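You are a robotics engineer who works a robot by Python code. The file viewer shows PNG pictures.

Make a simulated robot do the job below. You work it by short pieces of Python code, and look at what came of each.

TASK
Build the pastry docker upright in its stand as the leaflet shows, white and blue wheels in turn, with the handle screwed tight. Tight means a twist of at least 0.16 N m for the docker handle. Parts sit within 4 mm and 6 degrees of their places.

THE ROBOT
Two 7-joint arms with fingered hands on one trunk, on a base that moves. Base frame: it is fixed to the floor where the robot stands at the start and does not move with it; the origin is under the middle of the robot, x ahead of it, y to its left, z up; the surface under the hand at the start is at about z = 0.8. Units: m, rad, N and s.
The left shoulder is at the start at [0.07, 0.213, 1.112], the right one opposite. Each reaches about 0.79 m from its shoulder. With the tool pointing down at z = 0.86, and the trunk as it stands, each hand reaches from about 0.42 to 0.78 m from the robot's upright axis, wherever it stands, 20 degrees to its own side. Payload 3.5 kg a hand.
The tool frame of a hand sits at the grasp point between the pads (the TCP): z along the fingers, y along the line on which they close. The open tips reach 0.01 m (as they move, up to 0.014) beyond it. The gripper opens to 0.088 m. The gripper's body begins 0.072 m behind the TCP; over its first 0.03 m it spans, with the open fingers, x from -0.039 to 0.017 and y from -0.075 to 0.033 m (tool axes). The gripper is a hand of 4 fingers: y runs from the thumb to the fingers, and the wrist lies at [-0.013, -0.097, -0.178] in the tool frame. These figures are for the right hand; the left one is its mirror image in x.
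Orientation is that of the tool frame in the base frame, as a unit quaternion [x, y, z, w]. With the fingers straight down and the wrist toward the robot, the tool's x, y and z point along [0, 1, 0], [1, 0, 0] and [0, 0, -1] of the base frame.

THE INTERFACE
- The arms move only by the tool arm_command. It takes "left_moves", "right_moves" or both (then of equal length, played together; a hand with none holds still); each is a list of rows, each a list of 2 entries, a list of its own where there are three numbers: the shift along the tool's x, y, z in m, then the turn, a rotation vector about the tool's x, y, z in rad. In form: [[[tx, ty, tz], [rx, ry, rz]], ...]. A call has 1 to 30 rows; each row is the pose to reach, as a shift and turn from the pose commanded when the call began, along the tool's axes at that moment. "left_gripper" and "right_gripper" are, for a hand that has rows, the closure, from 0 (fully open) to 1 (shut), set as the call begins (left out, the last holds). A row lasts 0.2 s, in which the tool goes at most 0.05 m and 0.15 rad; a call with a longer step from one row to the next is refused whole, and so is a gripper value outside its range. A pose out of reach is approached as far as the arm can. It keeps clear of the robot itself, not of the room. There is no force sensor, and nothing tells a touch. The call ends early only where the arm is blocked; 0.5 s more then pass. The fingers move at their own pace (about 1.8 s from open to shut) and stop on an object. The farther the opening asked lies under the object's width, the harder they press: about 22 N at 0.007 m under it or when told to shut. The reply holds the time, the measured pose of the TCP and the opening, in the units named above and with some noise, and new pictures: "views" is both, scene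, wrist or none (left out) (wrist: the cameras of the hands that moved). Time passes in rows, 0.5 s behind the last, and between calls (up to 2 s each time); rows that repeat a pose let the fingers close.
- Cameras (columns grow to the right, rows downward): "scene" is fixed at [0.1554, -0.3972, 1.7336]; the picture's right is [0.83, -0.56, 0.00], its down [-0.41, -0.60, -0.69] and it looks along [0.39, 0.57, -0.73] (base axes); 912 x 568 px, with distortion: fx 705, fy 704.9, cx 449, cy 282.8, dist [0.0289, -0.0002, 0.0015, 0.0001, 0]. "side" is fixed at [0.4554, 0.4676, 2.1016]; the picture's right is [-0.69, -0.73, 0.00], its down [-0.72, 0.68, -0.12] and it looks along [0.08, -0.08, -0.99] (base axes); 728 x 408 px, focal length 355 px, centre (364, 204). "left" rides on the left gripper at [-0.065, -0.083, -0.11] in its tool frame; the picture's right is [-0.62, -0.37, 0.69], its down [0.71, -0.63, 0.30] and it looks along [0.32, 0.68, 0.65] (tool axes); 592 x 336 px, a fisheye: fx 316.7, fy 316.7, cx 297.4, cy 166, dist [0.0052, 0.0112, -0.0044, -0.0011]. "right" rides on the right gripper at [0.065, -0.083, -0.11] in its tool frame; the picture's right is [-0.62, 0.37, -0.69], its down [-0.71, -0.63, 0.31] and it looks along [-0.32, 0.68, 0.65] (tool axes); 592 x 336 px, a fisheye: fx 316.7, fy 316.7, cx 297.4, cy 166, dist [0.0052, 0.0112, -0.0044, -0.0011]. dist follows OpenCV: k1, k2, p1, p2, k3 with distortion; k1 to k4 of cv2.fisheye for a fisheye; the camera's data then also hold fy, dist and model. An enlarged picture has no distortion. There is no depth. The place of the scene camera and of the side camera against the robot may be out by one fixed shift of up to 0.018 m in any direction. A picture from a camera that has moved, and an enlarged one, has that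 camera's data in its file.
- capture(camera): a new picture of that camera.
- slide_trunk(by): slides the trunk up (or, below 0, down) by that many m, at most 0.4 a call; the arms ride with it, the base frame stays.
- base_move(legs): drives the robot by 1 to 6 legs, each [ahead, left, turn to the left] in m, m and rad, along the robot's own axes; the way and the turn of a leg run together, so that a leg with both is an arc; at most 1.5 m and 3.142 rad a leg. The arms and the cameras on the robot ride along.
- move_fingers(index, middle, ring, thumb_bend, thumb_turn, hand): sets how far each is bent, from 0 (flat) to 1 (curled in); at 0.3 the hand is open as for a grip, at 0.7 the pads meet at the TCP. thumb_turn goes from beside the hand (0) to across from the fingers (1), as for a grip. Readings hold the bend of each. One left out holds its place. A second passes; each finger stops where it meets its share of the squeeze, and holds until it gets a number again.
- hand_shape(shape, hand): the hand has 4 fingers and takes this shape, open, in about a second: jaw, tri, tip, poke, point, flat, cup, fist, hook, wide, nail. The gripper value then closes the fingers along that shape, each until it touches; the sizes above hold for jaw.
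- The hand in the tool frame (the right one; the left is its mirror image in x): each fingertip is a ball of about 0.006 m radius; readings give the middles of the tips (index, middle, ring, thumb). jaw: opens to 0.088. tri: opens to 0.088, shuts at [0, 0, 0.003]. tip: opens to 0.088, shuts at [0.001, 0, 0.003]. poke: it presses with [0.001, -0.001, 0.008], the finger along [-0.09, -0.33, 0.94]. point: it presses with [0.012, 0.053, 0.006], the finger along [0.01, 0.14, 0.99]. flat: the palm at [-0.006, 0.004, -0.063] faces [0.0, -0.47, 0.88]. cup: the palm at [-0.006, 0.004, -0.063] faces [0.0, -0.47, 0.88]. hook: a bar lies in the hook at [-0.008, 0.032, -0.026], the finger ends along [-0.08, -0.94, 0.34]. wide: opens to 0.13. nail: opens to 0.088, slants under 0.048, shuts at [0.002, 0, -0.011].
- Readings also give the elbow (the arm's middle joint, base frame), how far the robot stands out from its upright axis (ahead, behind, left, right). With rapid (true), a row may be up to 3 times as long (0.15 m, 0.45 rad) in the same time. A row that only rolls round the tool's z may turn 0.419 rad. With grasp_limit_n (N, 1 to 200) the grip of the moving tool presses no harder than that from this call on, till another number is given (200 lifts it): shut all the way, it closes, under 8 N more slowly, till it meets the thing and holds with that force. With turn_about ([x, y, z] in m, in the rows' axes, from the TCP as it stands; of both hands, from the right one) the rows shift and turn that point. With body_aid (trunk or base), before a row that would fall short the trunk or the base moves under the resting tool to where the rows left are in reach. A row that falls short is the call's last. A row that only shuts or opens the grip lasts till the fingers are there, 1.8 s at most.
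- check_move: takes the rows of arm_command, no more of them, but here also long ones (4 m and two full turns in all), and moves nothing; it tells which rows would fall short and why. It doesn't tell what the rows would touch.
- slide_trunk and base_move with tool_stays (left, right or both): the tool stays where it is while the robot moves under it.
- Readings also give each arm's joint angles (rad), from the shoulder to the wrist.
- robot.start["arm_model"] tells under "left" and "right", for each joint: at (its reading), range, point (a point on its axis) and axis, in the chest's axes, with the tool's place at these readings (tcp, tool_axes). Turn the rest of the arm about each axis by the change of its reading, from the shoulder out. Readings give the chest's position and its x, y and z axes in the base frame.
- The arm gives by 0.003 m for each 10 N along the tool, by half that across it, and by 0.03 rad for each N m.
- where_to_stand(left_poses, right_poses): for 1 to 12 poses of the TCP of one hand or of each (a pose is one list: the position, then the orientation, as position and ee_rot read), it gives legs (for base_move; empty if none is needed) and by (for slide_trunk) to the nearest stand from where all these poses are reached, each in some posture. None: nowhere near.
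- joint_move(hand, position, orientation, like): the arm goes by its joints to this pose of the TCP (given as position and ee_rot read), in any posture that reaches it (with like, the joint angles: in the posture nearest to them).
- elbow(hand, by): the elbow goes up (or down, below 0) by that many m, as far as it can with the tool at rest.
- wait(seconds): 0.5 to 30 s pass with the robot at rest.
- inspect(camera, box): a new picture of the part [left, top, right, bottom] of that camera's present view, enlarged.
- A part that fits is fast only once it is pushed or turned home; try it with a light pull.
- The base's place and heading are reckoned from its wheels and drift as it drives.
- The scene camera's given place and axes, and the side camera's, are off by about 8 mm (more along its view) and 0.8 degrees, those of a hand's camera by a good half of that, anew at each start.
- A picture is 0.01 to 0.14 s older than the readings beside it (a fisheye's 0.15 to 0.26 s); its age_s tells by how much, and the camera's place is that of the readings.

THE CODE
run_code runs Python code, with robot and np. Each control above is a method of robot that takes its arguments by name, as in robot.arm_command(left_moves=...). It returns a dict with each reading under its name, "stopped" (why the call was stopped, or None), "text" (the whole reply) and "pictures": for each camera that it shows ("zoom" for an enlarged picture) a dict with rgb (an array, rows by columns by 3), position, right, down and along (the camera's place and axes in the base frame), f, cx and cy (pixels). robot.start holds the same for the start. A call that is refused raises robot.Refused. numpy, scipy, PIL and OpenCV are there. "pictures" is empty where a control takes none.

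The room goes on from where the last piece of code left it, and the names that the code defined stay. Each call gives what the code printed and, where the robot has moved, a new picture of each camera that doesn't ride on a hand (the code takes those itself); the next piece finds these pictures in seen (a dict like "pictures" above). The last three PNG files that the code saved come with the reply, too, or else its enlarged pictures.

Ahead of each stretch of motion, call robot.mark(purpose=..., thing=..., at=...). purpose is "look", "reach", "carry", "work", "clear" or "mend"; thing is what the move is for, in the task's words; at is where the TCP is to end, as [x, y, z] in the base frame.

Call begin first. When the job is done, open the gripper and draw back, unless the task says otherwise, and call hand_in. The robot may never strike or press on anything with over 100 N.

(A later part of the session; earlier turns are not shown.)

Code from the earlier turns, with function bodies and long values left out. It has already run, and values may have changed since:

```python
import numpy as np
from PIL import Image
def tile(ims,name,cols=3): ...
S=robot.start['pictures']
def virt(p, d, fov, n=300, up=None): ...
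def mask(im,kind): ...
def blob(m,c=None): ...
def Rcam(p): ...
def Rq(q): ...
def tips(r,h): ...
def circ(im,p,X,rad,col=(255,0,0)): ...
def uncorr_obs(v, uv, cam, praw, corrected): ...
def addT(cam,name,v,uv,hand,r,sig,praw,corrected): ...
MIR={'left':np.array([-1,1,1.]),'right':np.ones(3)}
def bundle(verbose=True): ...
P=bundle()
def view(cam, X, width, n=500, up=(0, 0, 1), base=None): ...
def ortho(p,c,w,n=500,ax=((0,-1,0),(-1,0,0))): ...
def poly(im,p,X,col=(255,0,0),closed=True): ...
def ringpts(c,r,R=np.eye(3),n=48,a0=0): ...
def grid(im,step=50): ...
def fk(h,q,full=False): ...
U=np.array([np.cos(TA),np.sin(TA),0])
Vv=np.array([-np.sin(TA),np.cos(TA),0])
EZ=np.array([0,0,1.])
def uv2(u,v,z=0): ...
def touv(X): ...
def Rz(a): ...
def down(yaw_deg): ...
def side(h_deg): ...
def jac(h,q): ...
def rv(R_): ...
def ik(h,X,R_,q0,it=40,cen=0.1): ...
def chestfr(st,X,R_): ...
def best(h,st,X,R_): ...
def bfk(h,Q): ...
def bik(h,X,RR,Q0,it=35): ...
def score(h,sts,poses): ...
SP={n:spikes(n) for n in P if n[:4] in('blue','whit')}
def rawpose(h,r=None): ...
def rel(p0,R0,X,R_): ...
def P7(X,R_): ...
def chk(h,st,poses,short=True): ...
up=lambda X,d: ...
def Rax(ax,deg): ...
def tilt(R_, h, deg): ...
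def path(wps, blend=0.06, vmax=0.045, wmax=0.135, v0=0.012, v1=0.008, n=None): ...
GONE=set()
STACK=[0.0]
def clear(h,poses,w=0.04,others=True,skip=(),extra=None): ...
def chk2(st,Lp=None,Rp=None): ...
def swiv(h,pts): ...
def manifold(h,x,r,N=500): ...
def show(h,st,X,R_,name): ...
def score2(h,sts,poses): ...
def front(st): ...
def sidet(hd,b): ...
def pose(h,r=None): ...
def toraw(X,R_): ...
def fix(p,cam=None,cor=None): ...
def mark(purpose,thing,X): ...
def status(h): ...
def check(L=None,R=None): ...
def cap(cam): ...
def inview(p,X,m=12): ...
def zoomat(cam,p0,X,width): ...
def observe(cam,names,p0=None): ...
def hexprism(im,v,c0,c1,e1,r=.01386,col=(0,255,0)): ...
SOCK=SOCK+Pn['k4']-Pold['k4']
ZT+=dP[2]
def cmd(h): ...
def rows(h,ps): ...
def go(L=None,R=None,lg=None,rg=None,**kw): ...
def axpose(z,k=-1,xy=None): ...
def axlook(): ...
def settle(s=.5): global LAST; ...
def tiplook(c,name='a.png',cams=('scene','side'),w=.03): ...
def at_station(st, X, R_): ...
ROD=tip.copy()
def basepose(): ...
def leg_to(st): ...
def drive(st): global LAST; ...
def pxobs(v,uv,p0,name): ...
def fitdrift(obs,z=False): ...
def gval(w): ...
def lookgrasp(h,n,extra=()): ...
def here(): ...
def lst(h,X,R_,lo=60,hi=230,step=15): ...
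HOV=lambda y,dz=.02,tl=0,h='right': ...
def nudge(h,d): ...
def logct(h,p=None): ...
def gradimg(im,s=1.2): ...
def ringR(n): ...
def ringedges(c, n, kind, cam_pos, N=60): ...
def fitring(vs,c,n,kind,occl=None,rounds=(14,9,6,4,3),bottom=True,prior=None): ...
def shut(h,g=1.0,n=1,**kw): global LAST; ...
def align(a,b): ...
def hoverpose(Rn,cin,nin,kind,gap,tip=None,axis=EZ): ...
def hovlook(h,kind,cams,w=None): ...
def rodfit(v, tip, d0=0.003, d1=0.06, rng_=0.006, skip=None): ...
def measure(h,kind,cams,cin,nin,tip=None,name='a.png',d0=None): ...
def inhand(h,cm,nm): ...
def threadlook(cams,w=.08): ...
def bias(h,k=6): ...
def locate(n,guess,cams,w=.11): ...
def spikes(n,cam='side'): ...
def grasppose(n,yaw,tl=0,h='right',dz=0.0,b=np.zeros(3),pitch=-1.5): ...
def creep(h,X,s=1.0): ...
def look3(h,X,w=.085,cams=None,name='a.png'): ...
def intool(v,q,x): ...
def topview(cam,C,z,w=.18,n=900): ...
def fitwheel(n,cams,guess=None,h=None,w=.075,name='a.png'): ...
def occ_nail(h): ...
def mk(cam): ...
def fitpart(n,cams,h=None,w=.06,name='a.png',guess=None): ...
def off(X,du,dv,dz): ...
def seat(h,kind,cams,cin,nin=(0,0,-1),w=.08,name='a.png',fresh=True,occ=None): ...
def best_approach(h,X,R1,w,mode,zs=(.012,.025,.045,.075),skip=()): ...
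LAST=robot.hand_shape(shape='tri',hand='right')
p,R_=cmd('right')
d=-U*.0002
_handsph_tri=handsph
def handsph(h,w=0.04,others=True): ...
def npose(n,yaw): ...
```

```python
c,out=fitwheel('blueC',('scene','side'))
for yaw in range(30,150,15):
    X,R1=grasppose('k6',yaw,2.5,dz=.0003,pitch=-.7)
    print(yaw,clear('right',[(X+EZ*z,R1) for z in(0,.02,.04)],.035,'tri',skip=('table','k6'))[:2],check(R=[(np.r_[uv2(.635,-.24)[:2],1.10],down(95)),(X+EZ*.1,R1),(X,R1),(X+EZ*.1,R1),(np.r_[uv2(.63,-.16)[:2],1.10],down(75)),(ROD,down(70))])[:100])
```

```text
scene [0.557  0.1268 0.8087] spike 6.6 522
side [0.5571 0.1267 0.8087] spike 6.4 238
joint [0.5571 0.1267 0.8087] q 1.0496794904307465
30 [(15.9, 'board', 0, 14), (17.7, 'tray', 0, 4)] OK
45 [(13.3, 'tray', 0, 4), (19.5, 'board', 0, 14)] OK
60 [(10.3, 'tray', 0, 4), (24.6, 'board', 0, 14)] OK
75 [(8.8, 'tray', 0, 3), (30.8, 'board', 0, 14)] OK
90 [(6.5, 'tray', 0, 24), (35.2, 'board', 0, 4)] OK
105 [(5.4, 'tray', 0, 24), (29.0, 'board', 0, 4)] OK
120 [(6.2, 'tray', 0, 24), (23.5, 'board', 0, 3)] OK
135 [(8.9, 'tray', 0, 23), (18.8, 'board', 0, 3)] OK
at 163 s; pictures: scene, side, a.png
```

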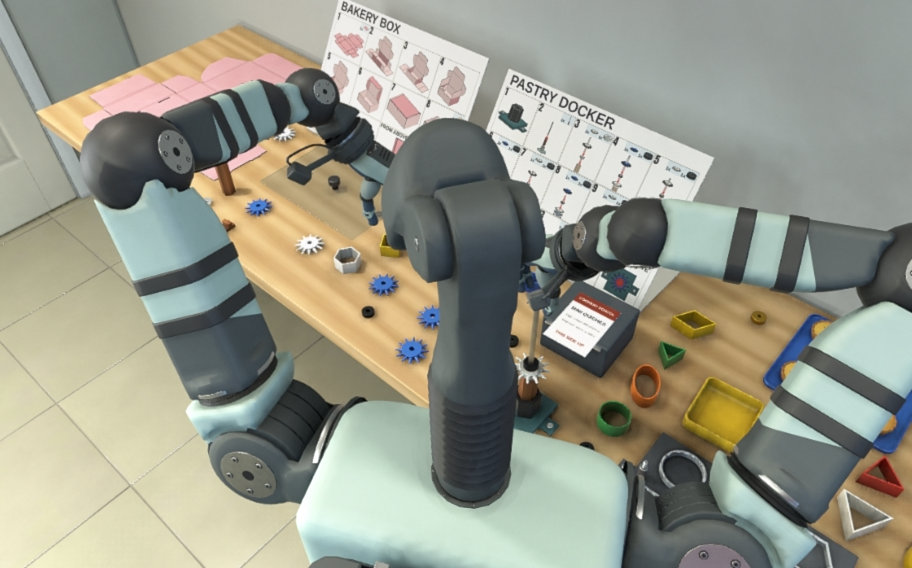

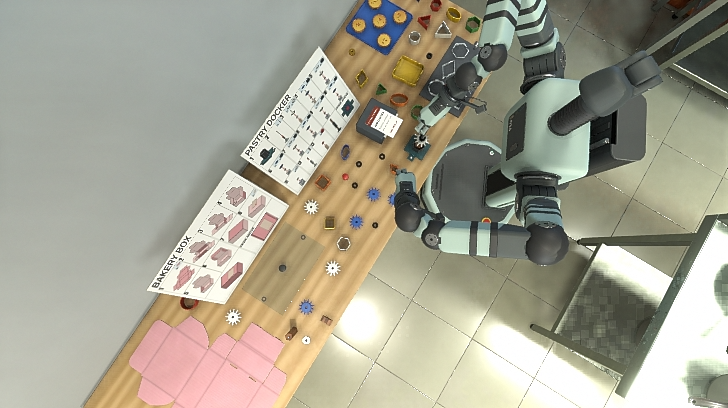

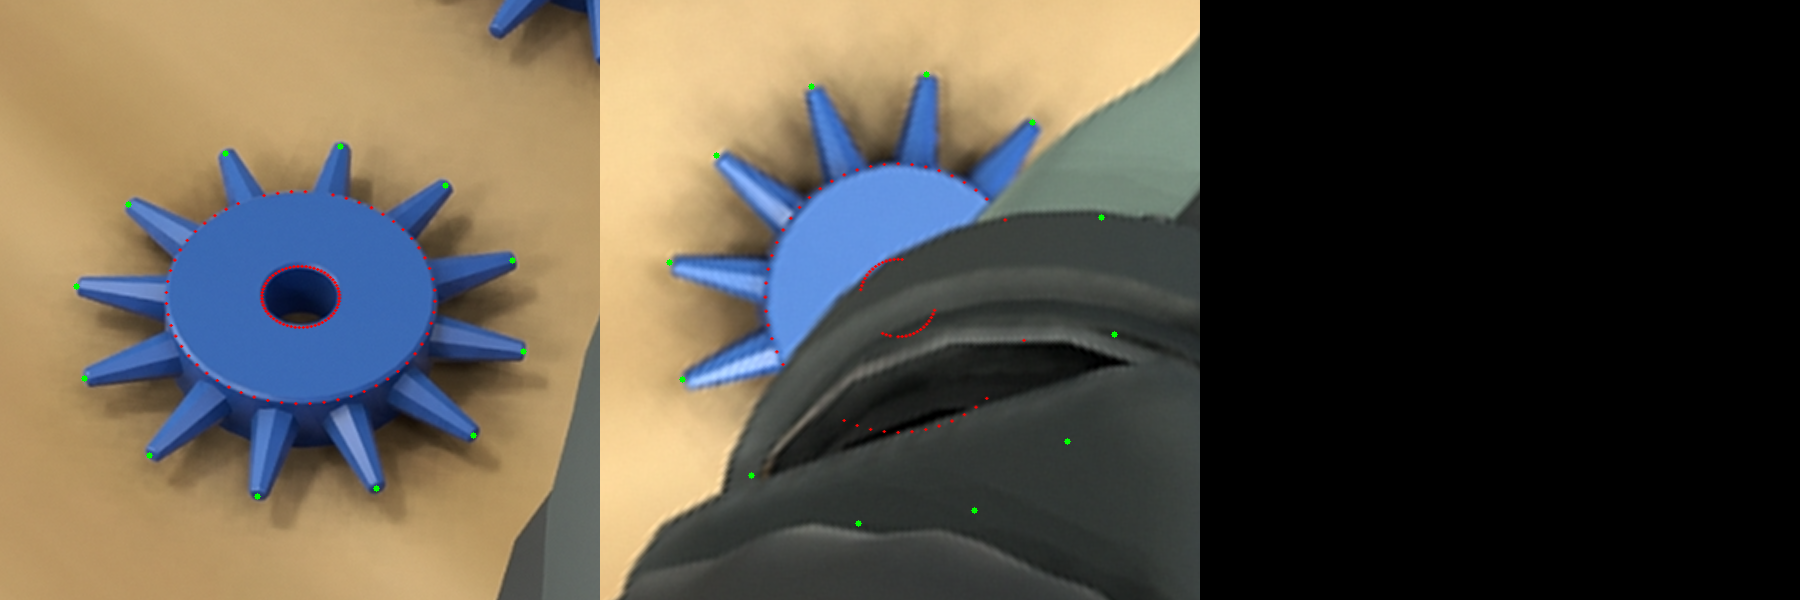

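```python
P['blueC']=np.r_[c[:2],ZT+.005];SP['blueC']=6.5
def pix(h,X,R_,Q):
    m=MIR[h];o=X+R_@(np.array([.065,-.083,-.11])*m)
    r=np.array([-.62,.37,-.69]) if h=='right' else np.array([-.62,-.37,.69]);d=np.array([-.71,-.63,.31]) if h=='right' else np.array([.71,-.63,.30]);a=np.array([-.32,.68,.65])*m
    q=R_.T@(Q-o);x,y,z=q@r,q@d,q@a;th=np.arctan2(np.hypot(x,y),z);s=316.7*th/np.hypot(x,y)
    return round(297+x*s),round(166+y*s),round(float(np.degrees(np.arctan2(*touv(Q-o)[1::-1])))),round(float(np.linalg.norm(q)),2)
for u_,v_,z_,yaw in((.655,-.245,1.09,85),(.63,-.245,1.09,85),(.62,-.24,1.09,80),(.63,-.24,1.10,90),(.61,-.23,1.09,75)):
    Xp=np.r_[uv2(u_,v_)[:2],z_];print(u_,v_,yaw,pix('right',Xp,down(yaw),ROD),check(R=[(cmd('right')[0]+EZ*.03,down(70)),(Xp,down(yaw))])[:100])
print(pix('right',*cmd('right'),ROD))
```

```text
0.655 -0.245 85 (283, 20, 89, 0.27) OK
0.63 -0.245 85 (303, 43, 83, 0.27) OK
0.62 -0.24 80 (297, 44, 78, 0.26) OK
0.63 -0.24 90 (304, 61, 84, 0.27) OK
0.61 -0.23 75 (291, 49, 73, 0.25) OK
(299, 222, 31, 0.14)
at 163 s; pictures: scene, side
```

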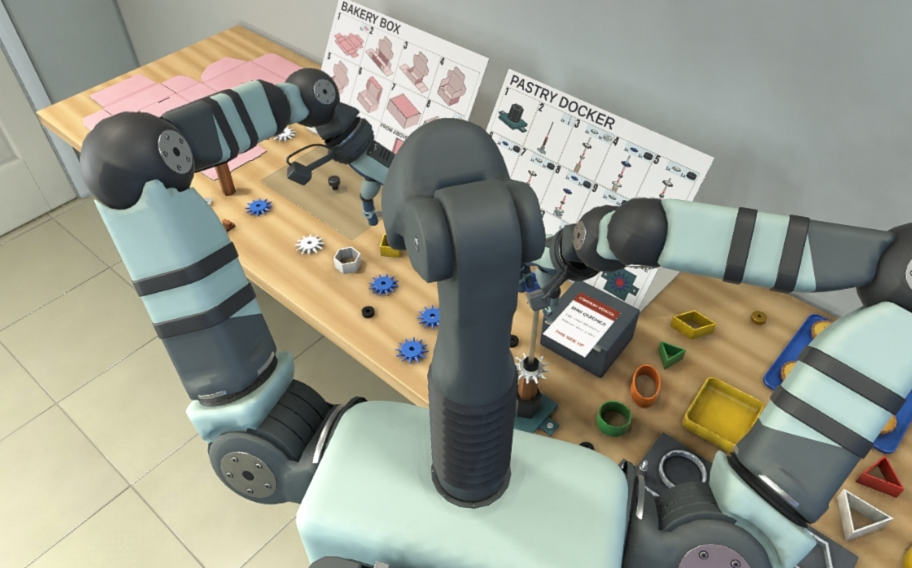

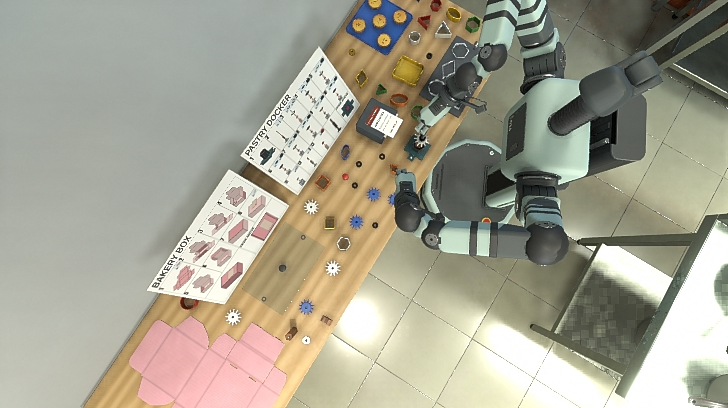

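```python
pL,RL=cmd('left');p,R_=cmd('right')
X,R1=npose('blueC',-38.5)
psL=path([(pL,RL),(X+EZ*.08,R1,.04),(X+EZ*.02,R1)],v0=.015,v1=.008)
Xp=np.r_[uv2(.625,-.22)[:2],1.105]
psR=path([(p,R_),(p+EZ*.048,R_,.018),(Xp,down(88))],v0=.012,v1=.01,n=len(psL))
print(len(psL),check(L=psL,R=psR),clear('right',psR,.036,'tri')[:2],clear('left',psL,.06,'nail',skip=('blueC',))[:2],pix('right',Xp,down(88),ROD))
mark('reach','blue wheel',X)
LAST=robot.hand_shape(shape='nail',hand='left')
go(L=psL,R=psR,lg=gval(.047));settle(.5)
print(LAST['left_fingertips'],LAST['left_gripper_width'])
S['scene']=cap('scene');S['side']=cap('side')
occluder=occ_nail
c,out=fitwheel('blueC',('left','scene','side'),None,'left',w=.1)
p2,R2=pose('left');print('wheel in tool',(R2.T@(P['blueC']-p2)*1e3).round(1))
```

```text
10 OK [(11.1, 'rod', 0, 11), (137.8, 'stack', 0, 10)] [(18.0, 'table', 9, 0), (35.5, 'blueB', 9, 0)] (291, 75, 82, 0.26)
t 167.9 n 10 err mm [-2.5  1.7  0.4] deg [-0.06  0.1  -0.08]
left uvz [0.5551 0.129  0.8127] w 0.047 swiv 163 q [ 2.24  0.43 -0.1   1.96 -0.47 -0.16 -1.43] margin 0.55
t 167.9 n 10 err mm [-1.5 -0.4 -0.4] deg [0.23 0.03 0.22]
right uvz [ 0.6234 -0.22    1.1046] w 0.0359 swiv 102 q [ 2.52  1.02  1.39  2.22  1.03 -0.61 -1.09] margin 0.30
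[[0.0002, 0.0299, -0.0108], [0.0071, -0.0026, -0.0397], [0.021, -0.0058, -0.0467], [0.0004, -0.0303, -0.011]] 0.047
left [0.5574 0.1266 0.809 ] spike 6.5 471
scene [0.5569 0.1264 0.809 ] spike 6.7 507
side [0.5572 0.1265 0.809 ] spike 8.9 24
joint [0.5572 0.1265 0.809 ] q 1.0093949819108934
wheel in tool [-0.4  2.9  8.2]
at 168 s; pictures: scene, side, a.png
```

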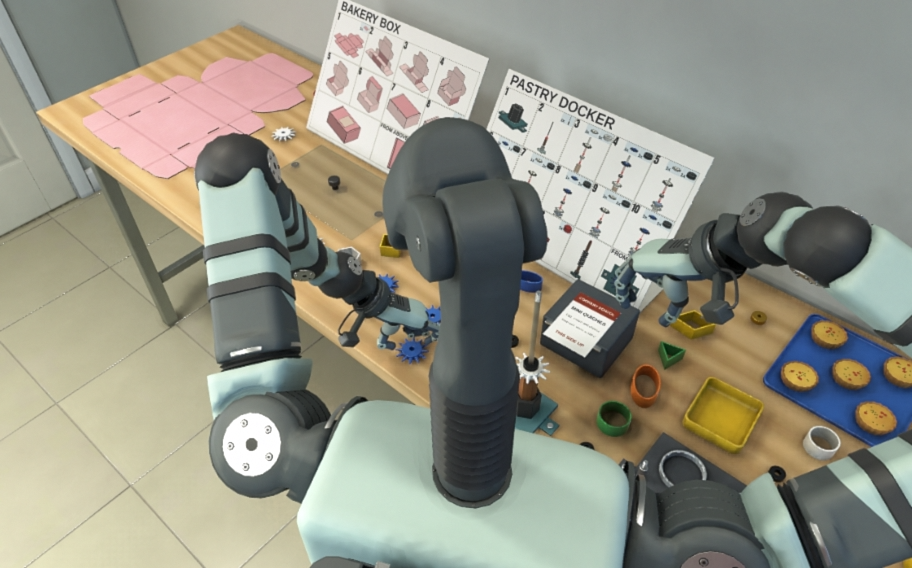

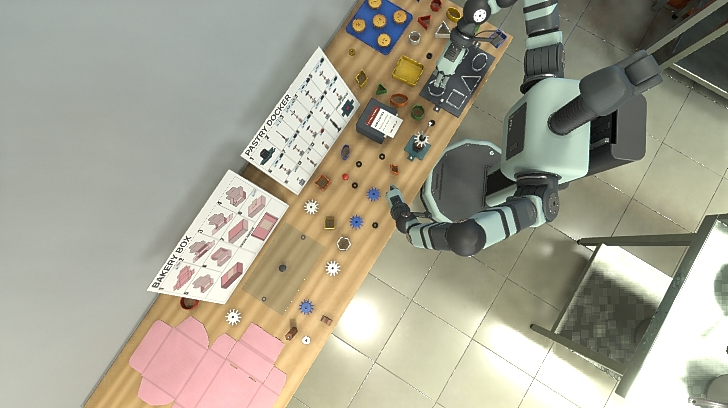

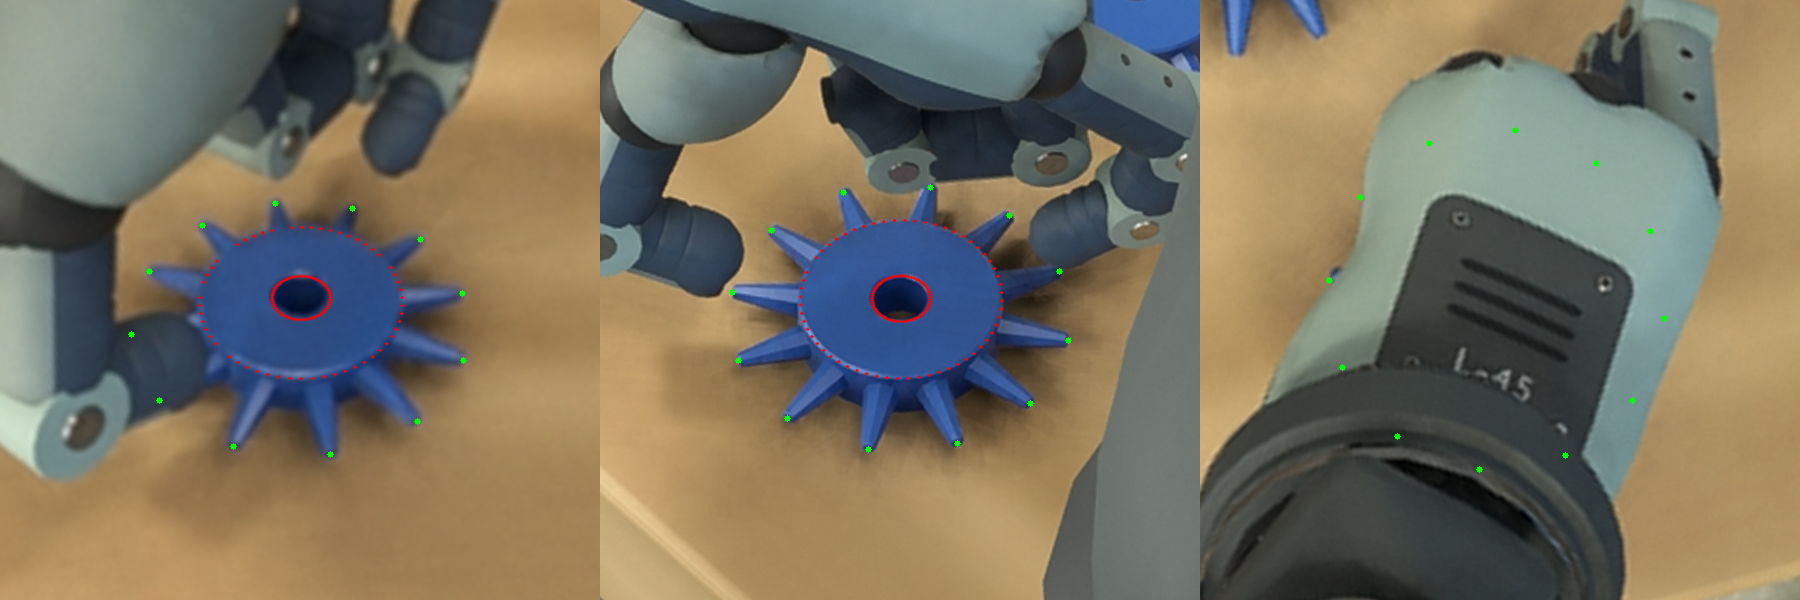

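```python
def wheeldown(h,n,zc=-.007):
    p,R_=cmd(h);p2,R2=pose(h);X1=np.r_[(p+P[n]-p2)[:2],ZT+zc]
    mark('reach',('blue' if n[0]=='b' else 'white')+' wheel',X1)
    go(**{h[0].upper():[(X1+EZ*.011,R_),(X1+EZ*.003,R_),(X1,R_)]})
    p2,R2=pose(h);print(LAST[h+'_fingertips'][0],LAST[h+'_fingertips'][3],'TCP h %.1f'%((p2[2]-ZT)*1e3),'wheel in tool',(R2.T@(P[n]-p2)*1e3).round(1))
wheeldown('left','blueC')
V1=look3('left',P['blueC']+EZ*.005,.10,cams=('left','scene'),name='b.png')
shut('left',1.0,3,grasp_limit_n=5)
V1=look3('left',P['blueC']+EZ*.005,.10,cams=('left','scene'))
```

```text
t 169.5 n 3 err mm [-2.4  0.9  2.4] deg [ 0.1   0.06 -0.08]
left uvz [0.557  0.126  0.7947] w 0.047 swiv 163 q [ 2.17  0.43 -0.08  1.93 -0.48 -0.13 -1.44] margin 0.58
[-0.0004, 0.029, -0.0107] [0.0004, -0.0303, -0.011] TCP h -4.6 wheel in tool [ 0.6 -0.4 -9.6]
t 170.6 w 0.0377 [[-0.001, 0.0239, -0.0107], [-0.001, -0.0255, -0.012]] None z -0.0042
at 171 s; pictures: scene, side, b.png, a.png
```

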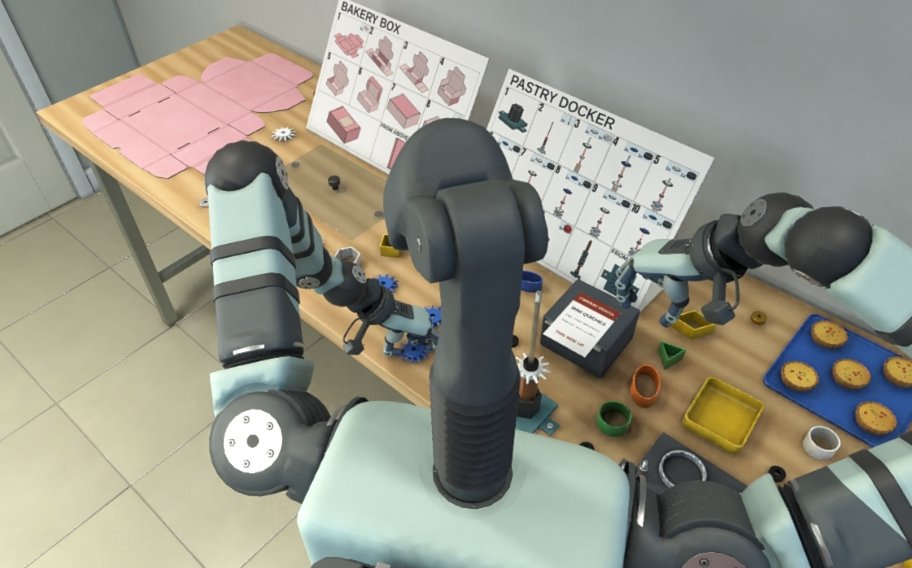

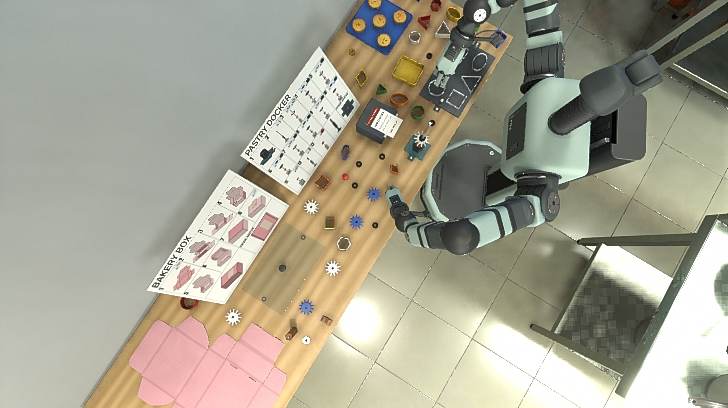

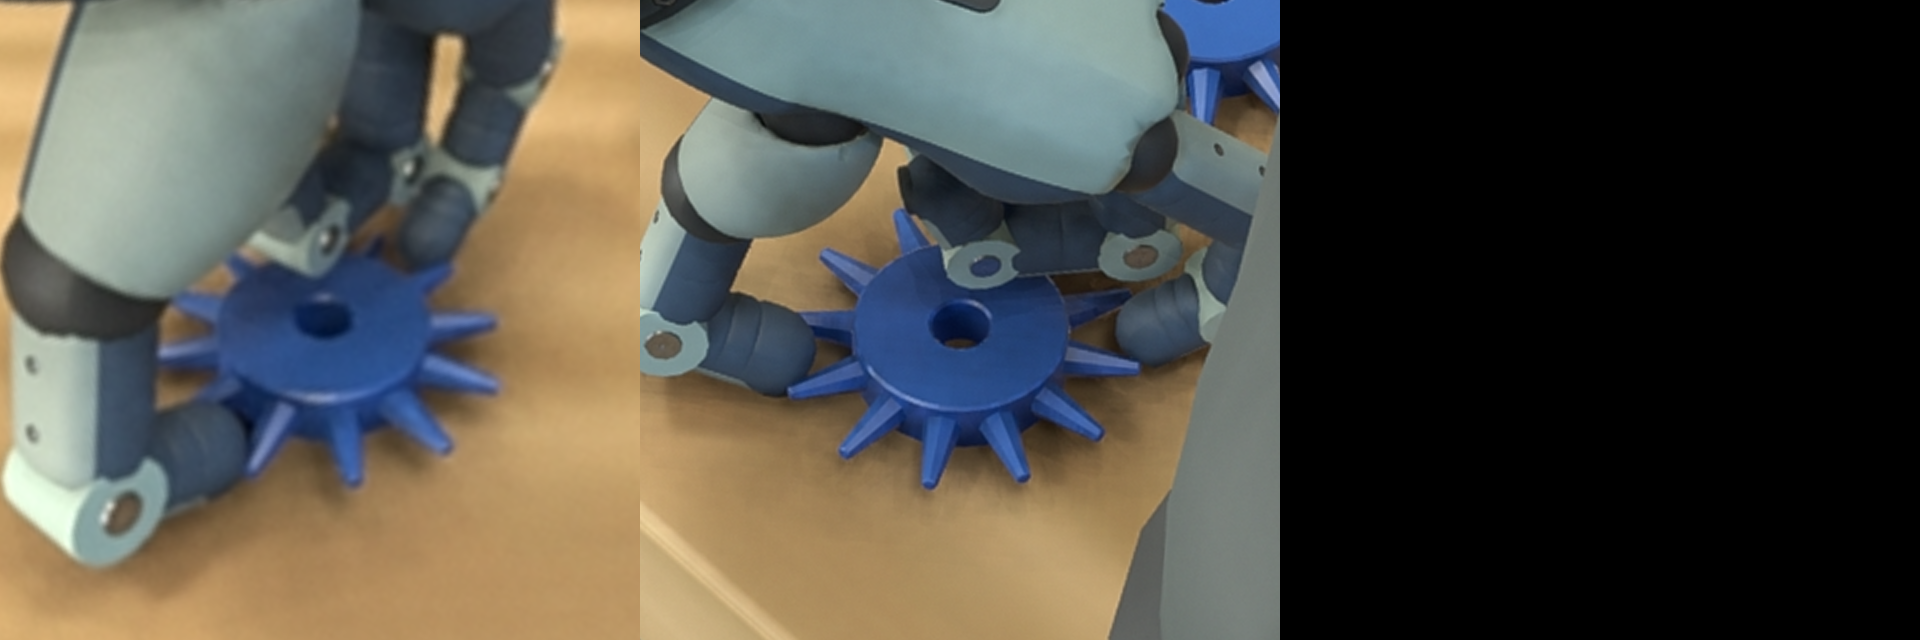

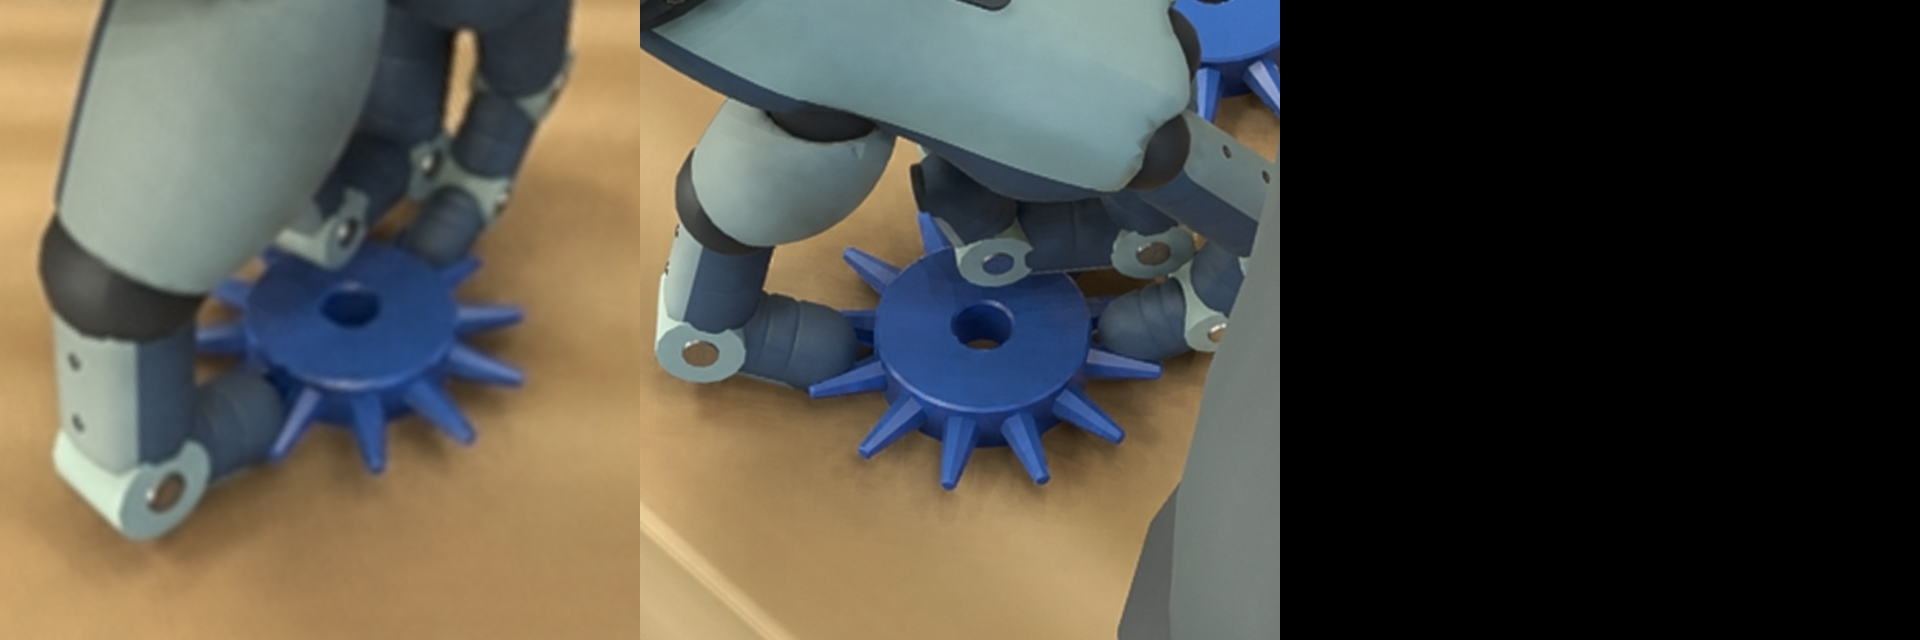

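```python
p,R_=cmd('left')
mark('carry','blue wheel',p+EZ*.024)
go(L=[(p+EZ*z,R_) for z in(.008,.016,.024)])
tp=np.array(LAST['left_fingertips'])
ci,ni=seat('left','b',('left','scene'),(tp[0]+tp[3])/2)
```

```text
t 171.7 n 3 err mm [-1.   1.1  0.8] deg [ 0.    0.   -0.23]
left uvz [0.5584 0.1258 0.8171] w 0.031 swiv 163 q [ 2.25  0.42 -0.09  1.96 -0.47 -0.16 -1.42] margin 0.55
in tool [ -1.3  -4.5 -10.8] [ 0.103 -0.08  -0.991] q 0.74 tips [[-0.0021, 0.0187, -0.009], [-0.0007, -0.0273, -0.0093]] 0.031 t 171.7
at 172 s; pictures: scene, side, a.png
```

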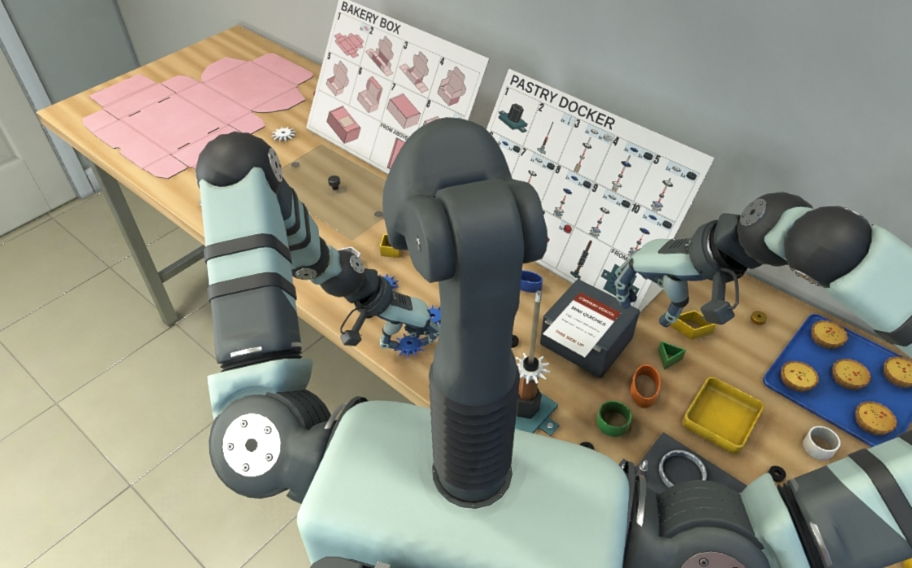

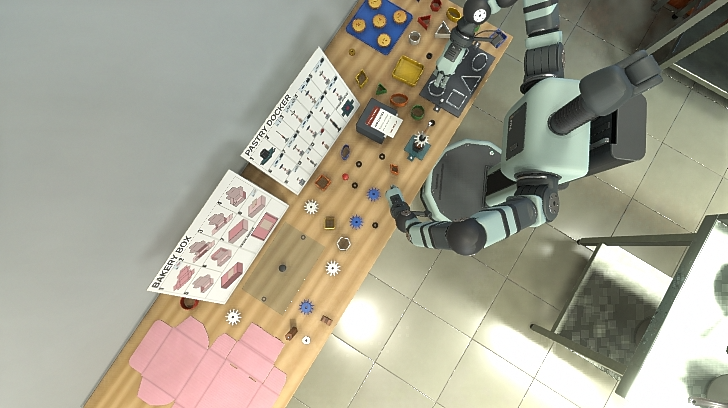

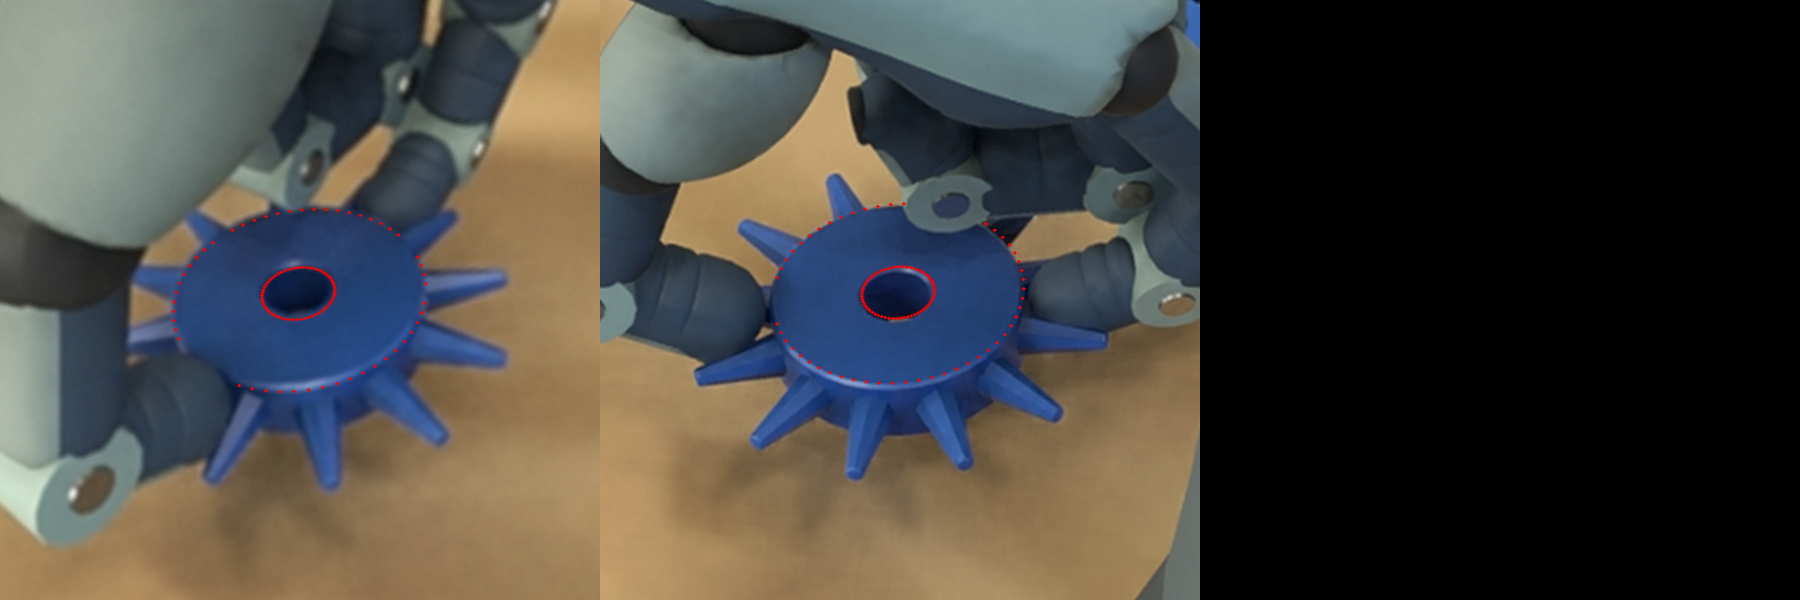

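```python
LAST=robot.move_fingers(ring=0.95,hand='left')
ci,ni=seat('left','b',('left','scene'),ci,ni)
GONE.add('blueC') if isinstance(GONE,set) else GONE.append('blueC')
p,R_=cmd('left');BL_=np.array([-.002,.0012,0])
for yaw in(-30,-45,-60):
    Xh,Rh=hoverpose(down(yaw),ci,ni,'b',.008);Xh=Xh-BL_
    ps=path([(p,R_),(p+EZ*.07,R_,.04),(np.r_[uv2(.575,.02)[:2],Xh[2]+.014],Rh,.07),(Xh+EZ*.006,Rh,.01),(Xh,Rh)],vmax=.038,v0=.01,v1=.006)
    print(yaw,len(ps),check(L=ps+[(Xh-EZ*.027,Rh)])[:300],clear('left',ps[1:],.035,'nail')[:3])
```

```text
in tool [ -1.5  -5.9 -10. ] [ 0.129 -0.046 -0.991] q 0.76 tips [[-0.0022, 0.0178, -0.0088], [-0.0007, -0.0298, -0.0093]] 0.0322 t 172.5
-30 14 OK [(17.7, 'rod', 12, 10), (63.1, 'table', 0, 0), (65.0, 'ordia', 0, 3)]
-45 14 OK [(17.6, 'rod', 12, 10), (63.3, 'table', 0, 0), (65.1, 'ordia', 0, 3)]
-60 14 OK [(17.6, 'rod', 12, 10), (63.4, 'table', 0, 0), (65.2, 'ordia', 0, 3)]
at 173 s; pictures: scene, side, a.png
```

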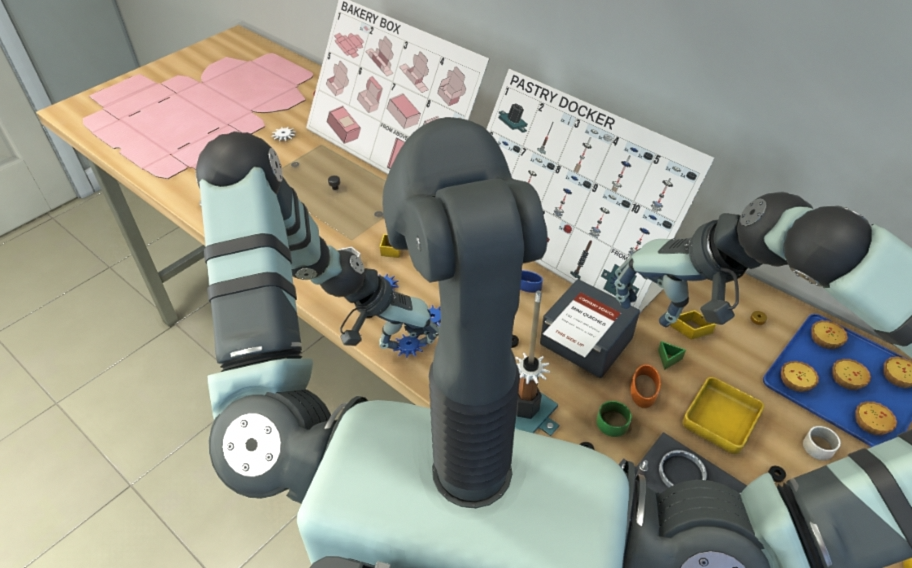

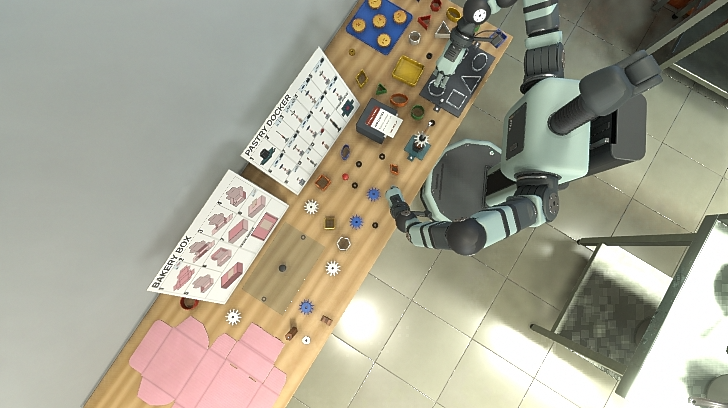

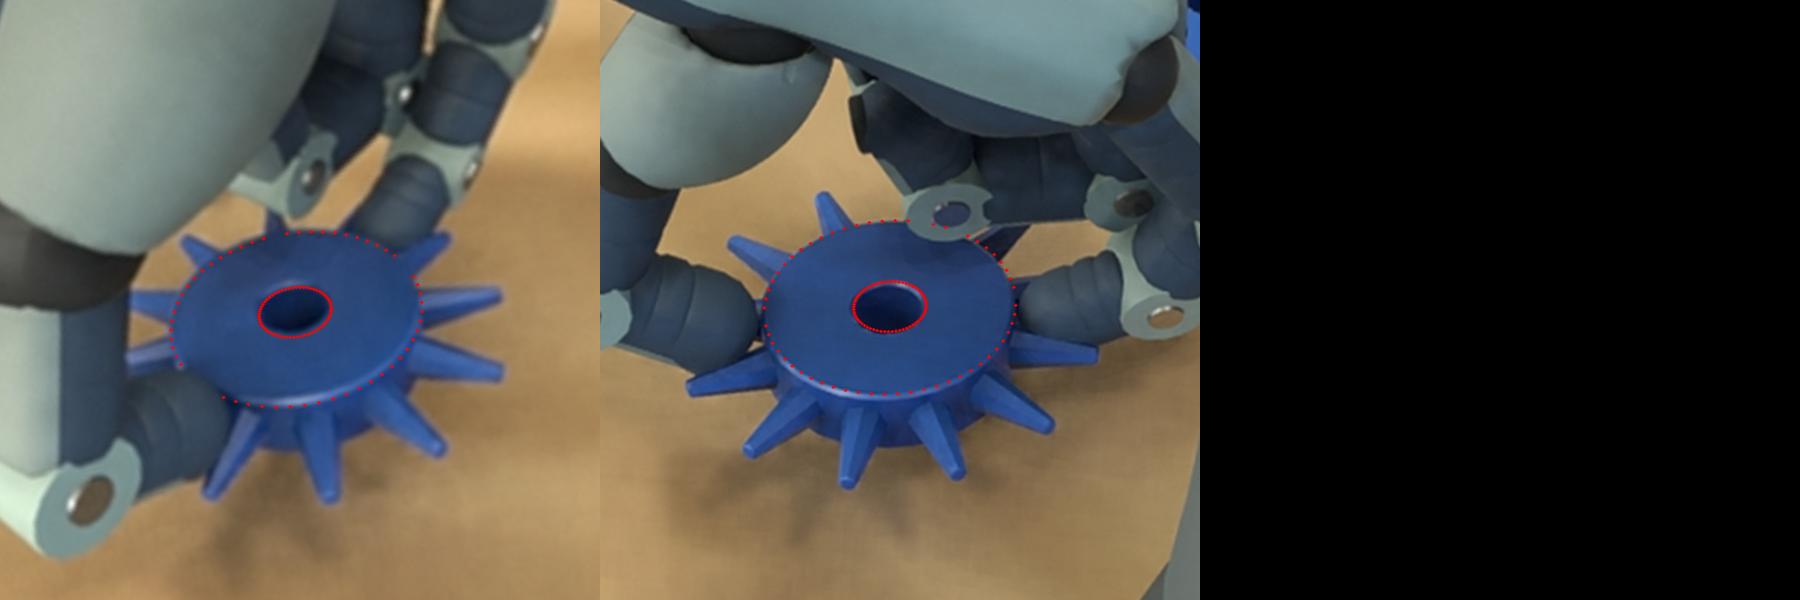

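```python
settle(.6)
ci,ni=seat('left','b',('left','scene'),ci,ni)
```

```text
in tool [ -1.5  -5.8 -10. ] [ 0.121 -0.043 -0.992] q 0.83 tips [[-0.0022, 0.0178, -0.0088], [-0.0007, -0.0298, -0.0093]] 0.0322 t 173.1
at 173 s; pictures: scene, side, a.png
```

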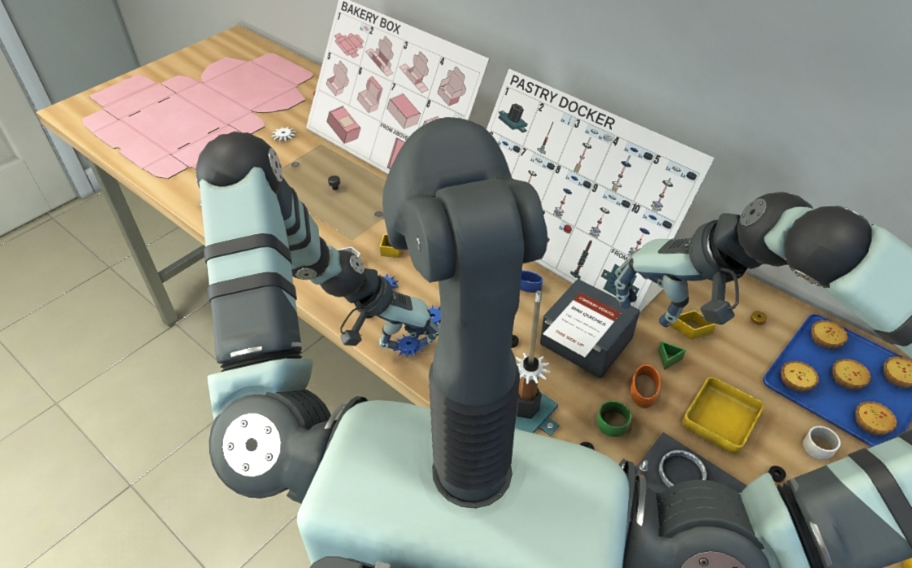

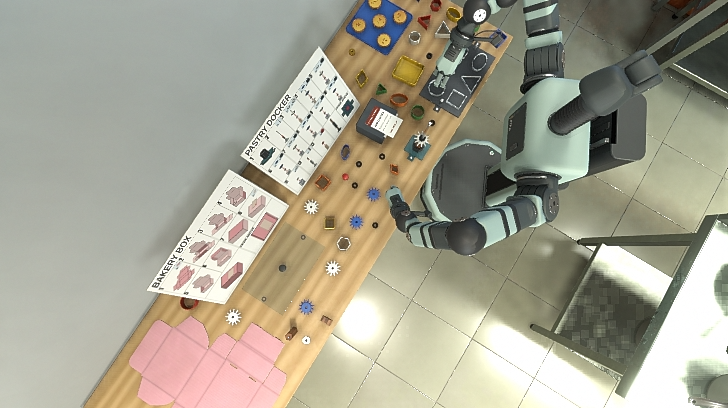

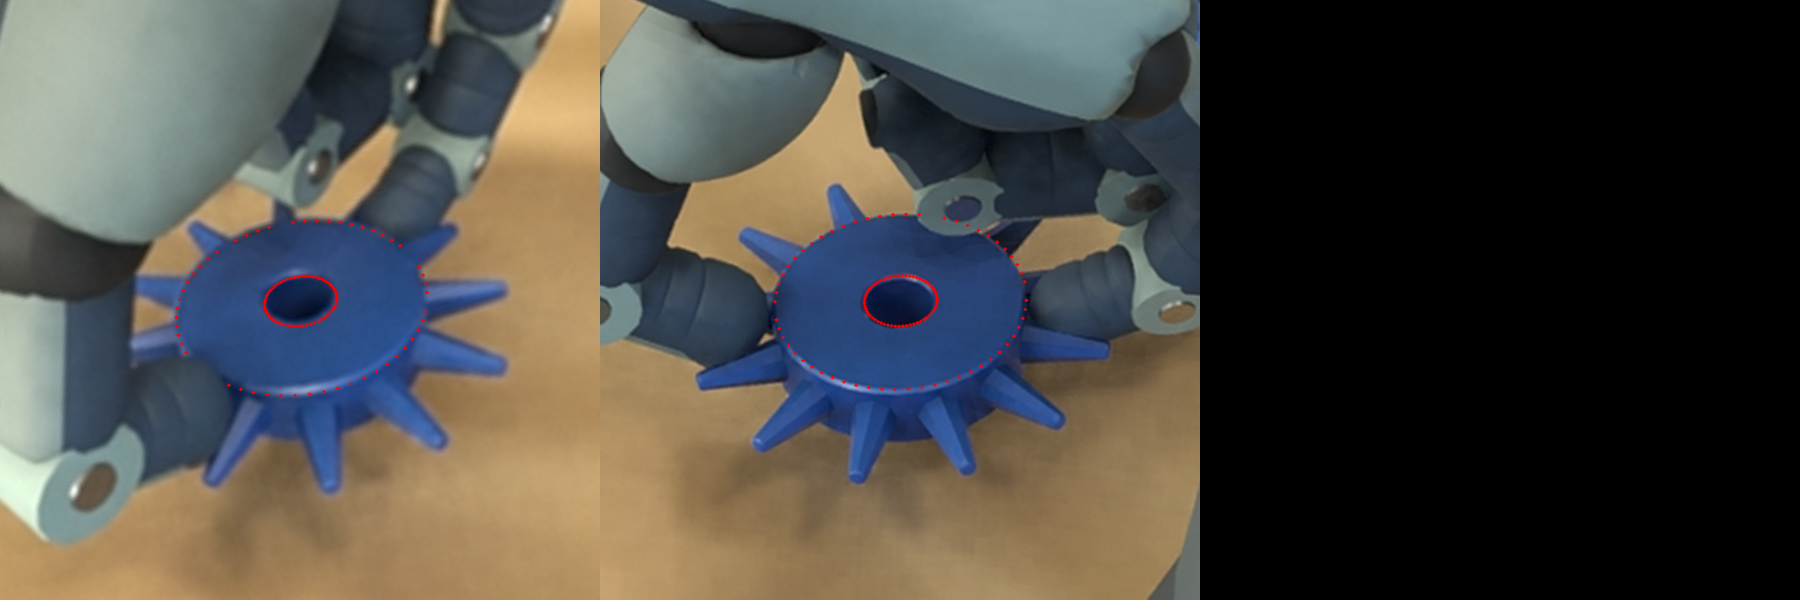

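```python
Xh,Rh=hoverpose(down(-45),ci,ni,'b',.008);Xh=Xh-BL_
ps=path([(p,R_),(p+EZ*.07,R_,.04),(np.r_[uv2(.58,.02)[:2],Xh[2]+.014],Rh,.07),(Xh+EZ*.006,Rh,.01),(Xh,Rh)],vmax=.038,v0=.01,v1=.006)
mark('carry','blue wheel',Xh)
go(L=ps);settle(.5)
S['scene']=cap('scene');S['side']=cap('side')
occluder=occ_nail
cm,nm=measure('left','b',('left','right','scene'),ci,ni)
print(LAST['left_fingertips'])
```

```text
t 176.4 n 14 err mm [-1.8 -0.7  0.1] deg [-0.09  0.19  0.28]
left uvz [ 0.5942 -0.0921  1.0795] w 0.0321 swiv 150 q [ 2.8   0.34  0.86  2.09  0.28 -0.44 -0.81] margin 0.17
left rod off 0.1 slope 0.000 sc 33 ring-rod lateral 1.5 tilt [-1. -1.] q 0.86
right rod off 0.4 slope 0.000 sc 32 ring-rod lateral -0.1 tilt [-0.1 -0.9] q 0.86
scene rod off 0.1 slope 0.000 sc 27 ring-rod lateral 1.1 tilt [-0.1 -0.8] q 0.84
offset uv mm [-0.4 -1.5] gap [10.3  7.5 10.5] by arm [ 0.1 -2.2  8.6]
[[-0.0022, 0.0178, -0.0088], [0.0071, -0.0026, -0.0397], [0.0205, -0.0081, -0.0473], [-0.0007, -0.0298, -0.0093]]
at 177 s; pictures: scene, side, a.png
```

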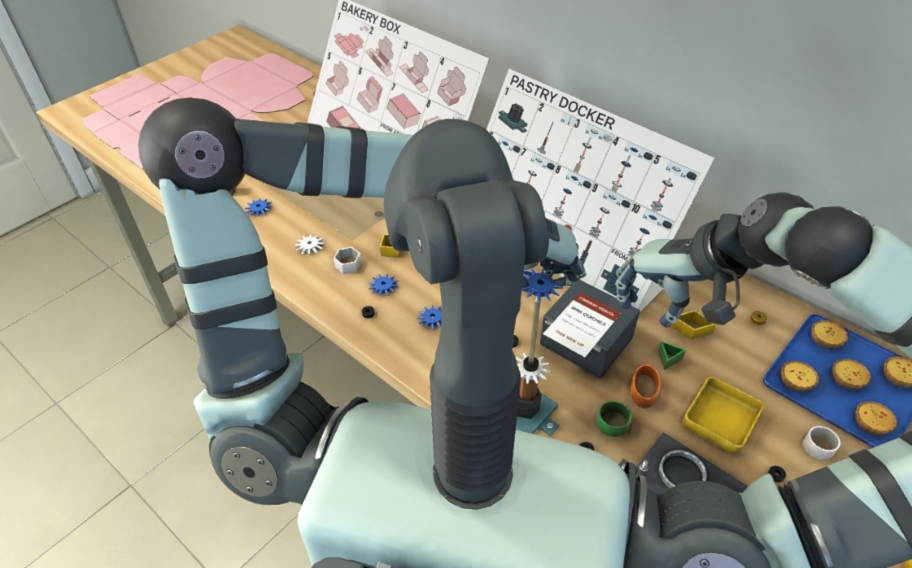

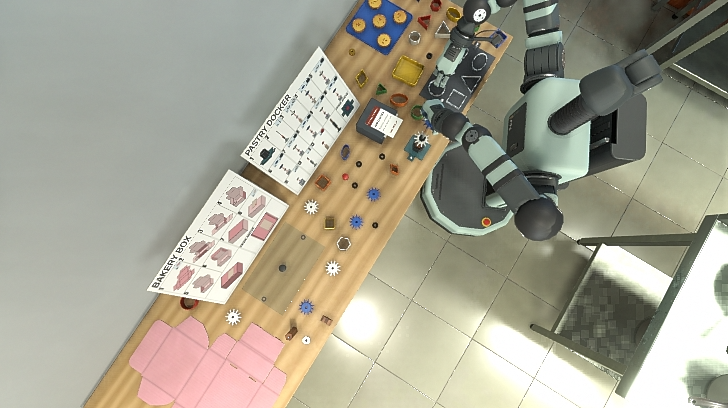

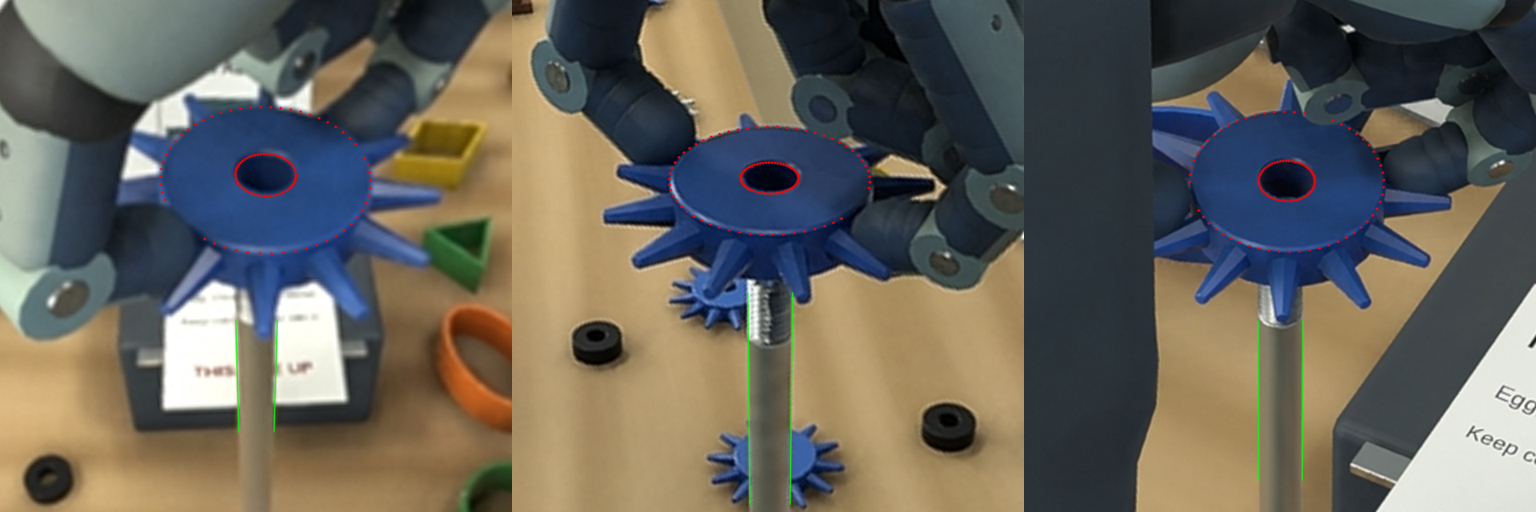

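```python
def thread(h,thing,d,D,cams):
    p,R_=cmd(h);zs=[.003,.007,.011,.015]+([.0195,D] if D<.027 else[.022,D])
    mark('carry',thing,p+d-EZ*D)
    go(**{h[0].upper():[(p+d-EZ*z,R_) for z in zs]})
    S['scene']=cap('scene');threadlook(cams,.09);print(LAST[h+'_fingertips'])
thread('left','blue wheel',U*.0004+Vv*.0015,.024,('left','right','scene'))
```

```text
t 179.1 n 6 err mm [-2.6 -1.  -0.1] deg [-0.09  0.19  0.28]
left uvz [ 0.5938 -0.0906  1.0553] w 0.0317 swiv 150 q [ 2.76  0.33  0.83  2.13  0.26 -0.36 -0.83] margin 0.21
[[-0.0021, 0.017, -0.01], [0.0071, -0.0026, -0.0397], [0.0205, -0.0081, -0.0473], [-0.0011, -0.0294, -0.0113]]
at 179 s; pictures: scene, side, a.png
```

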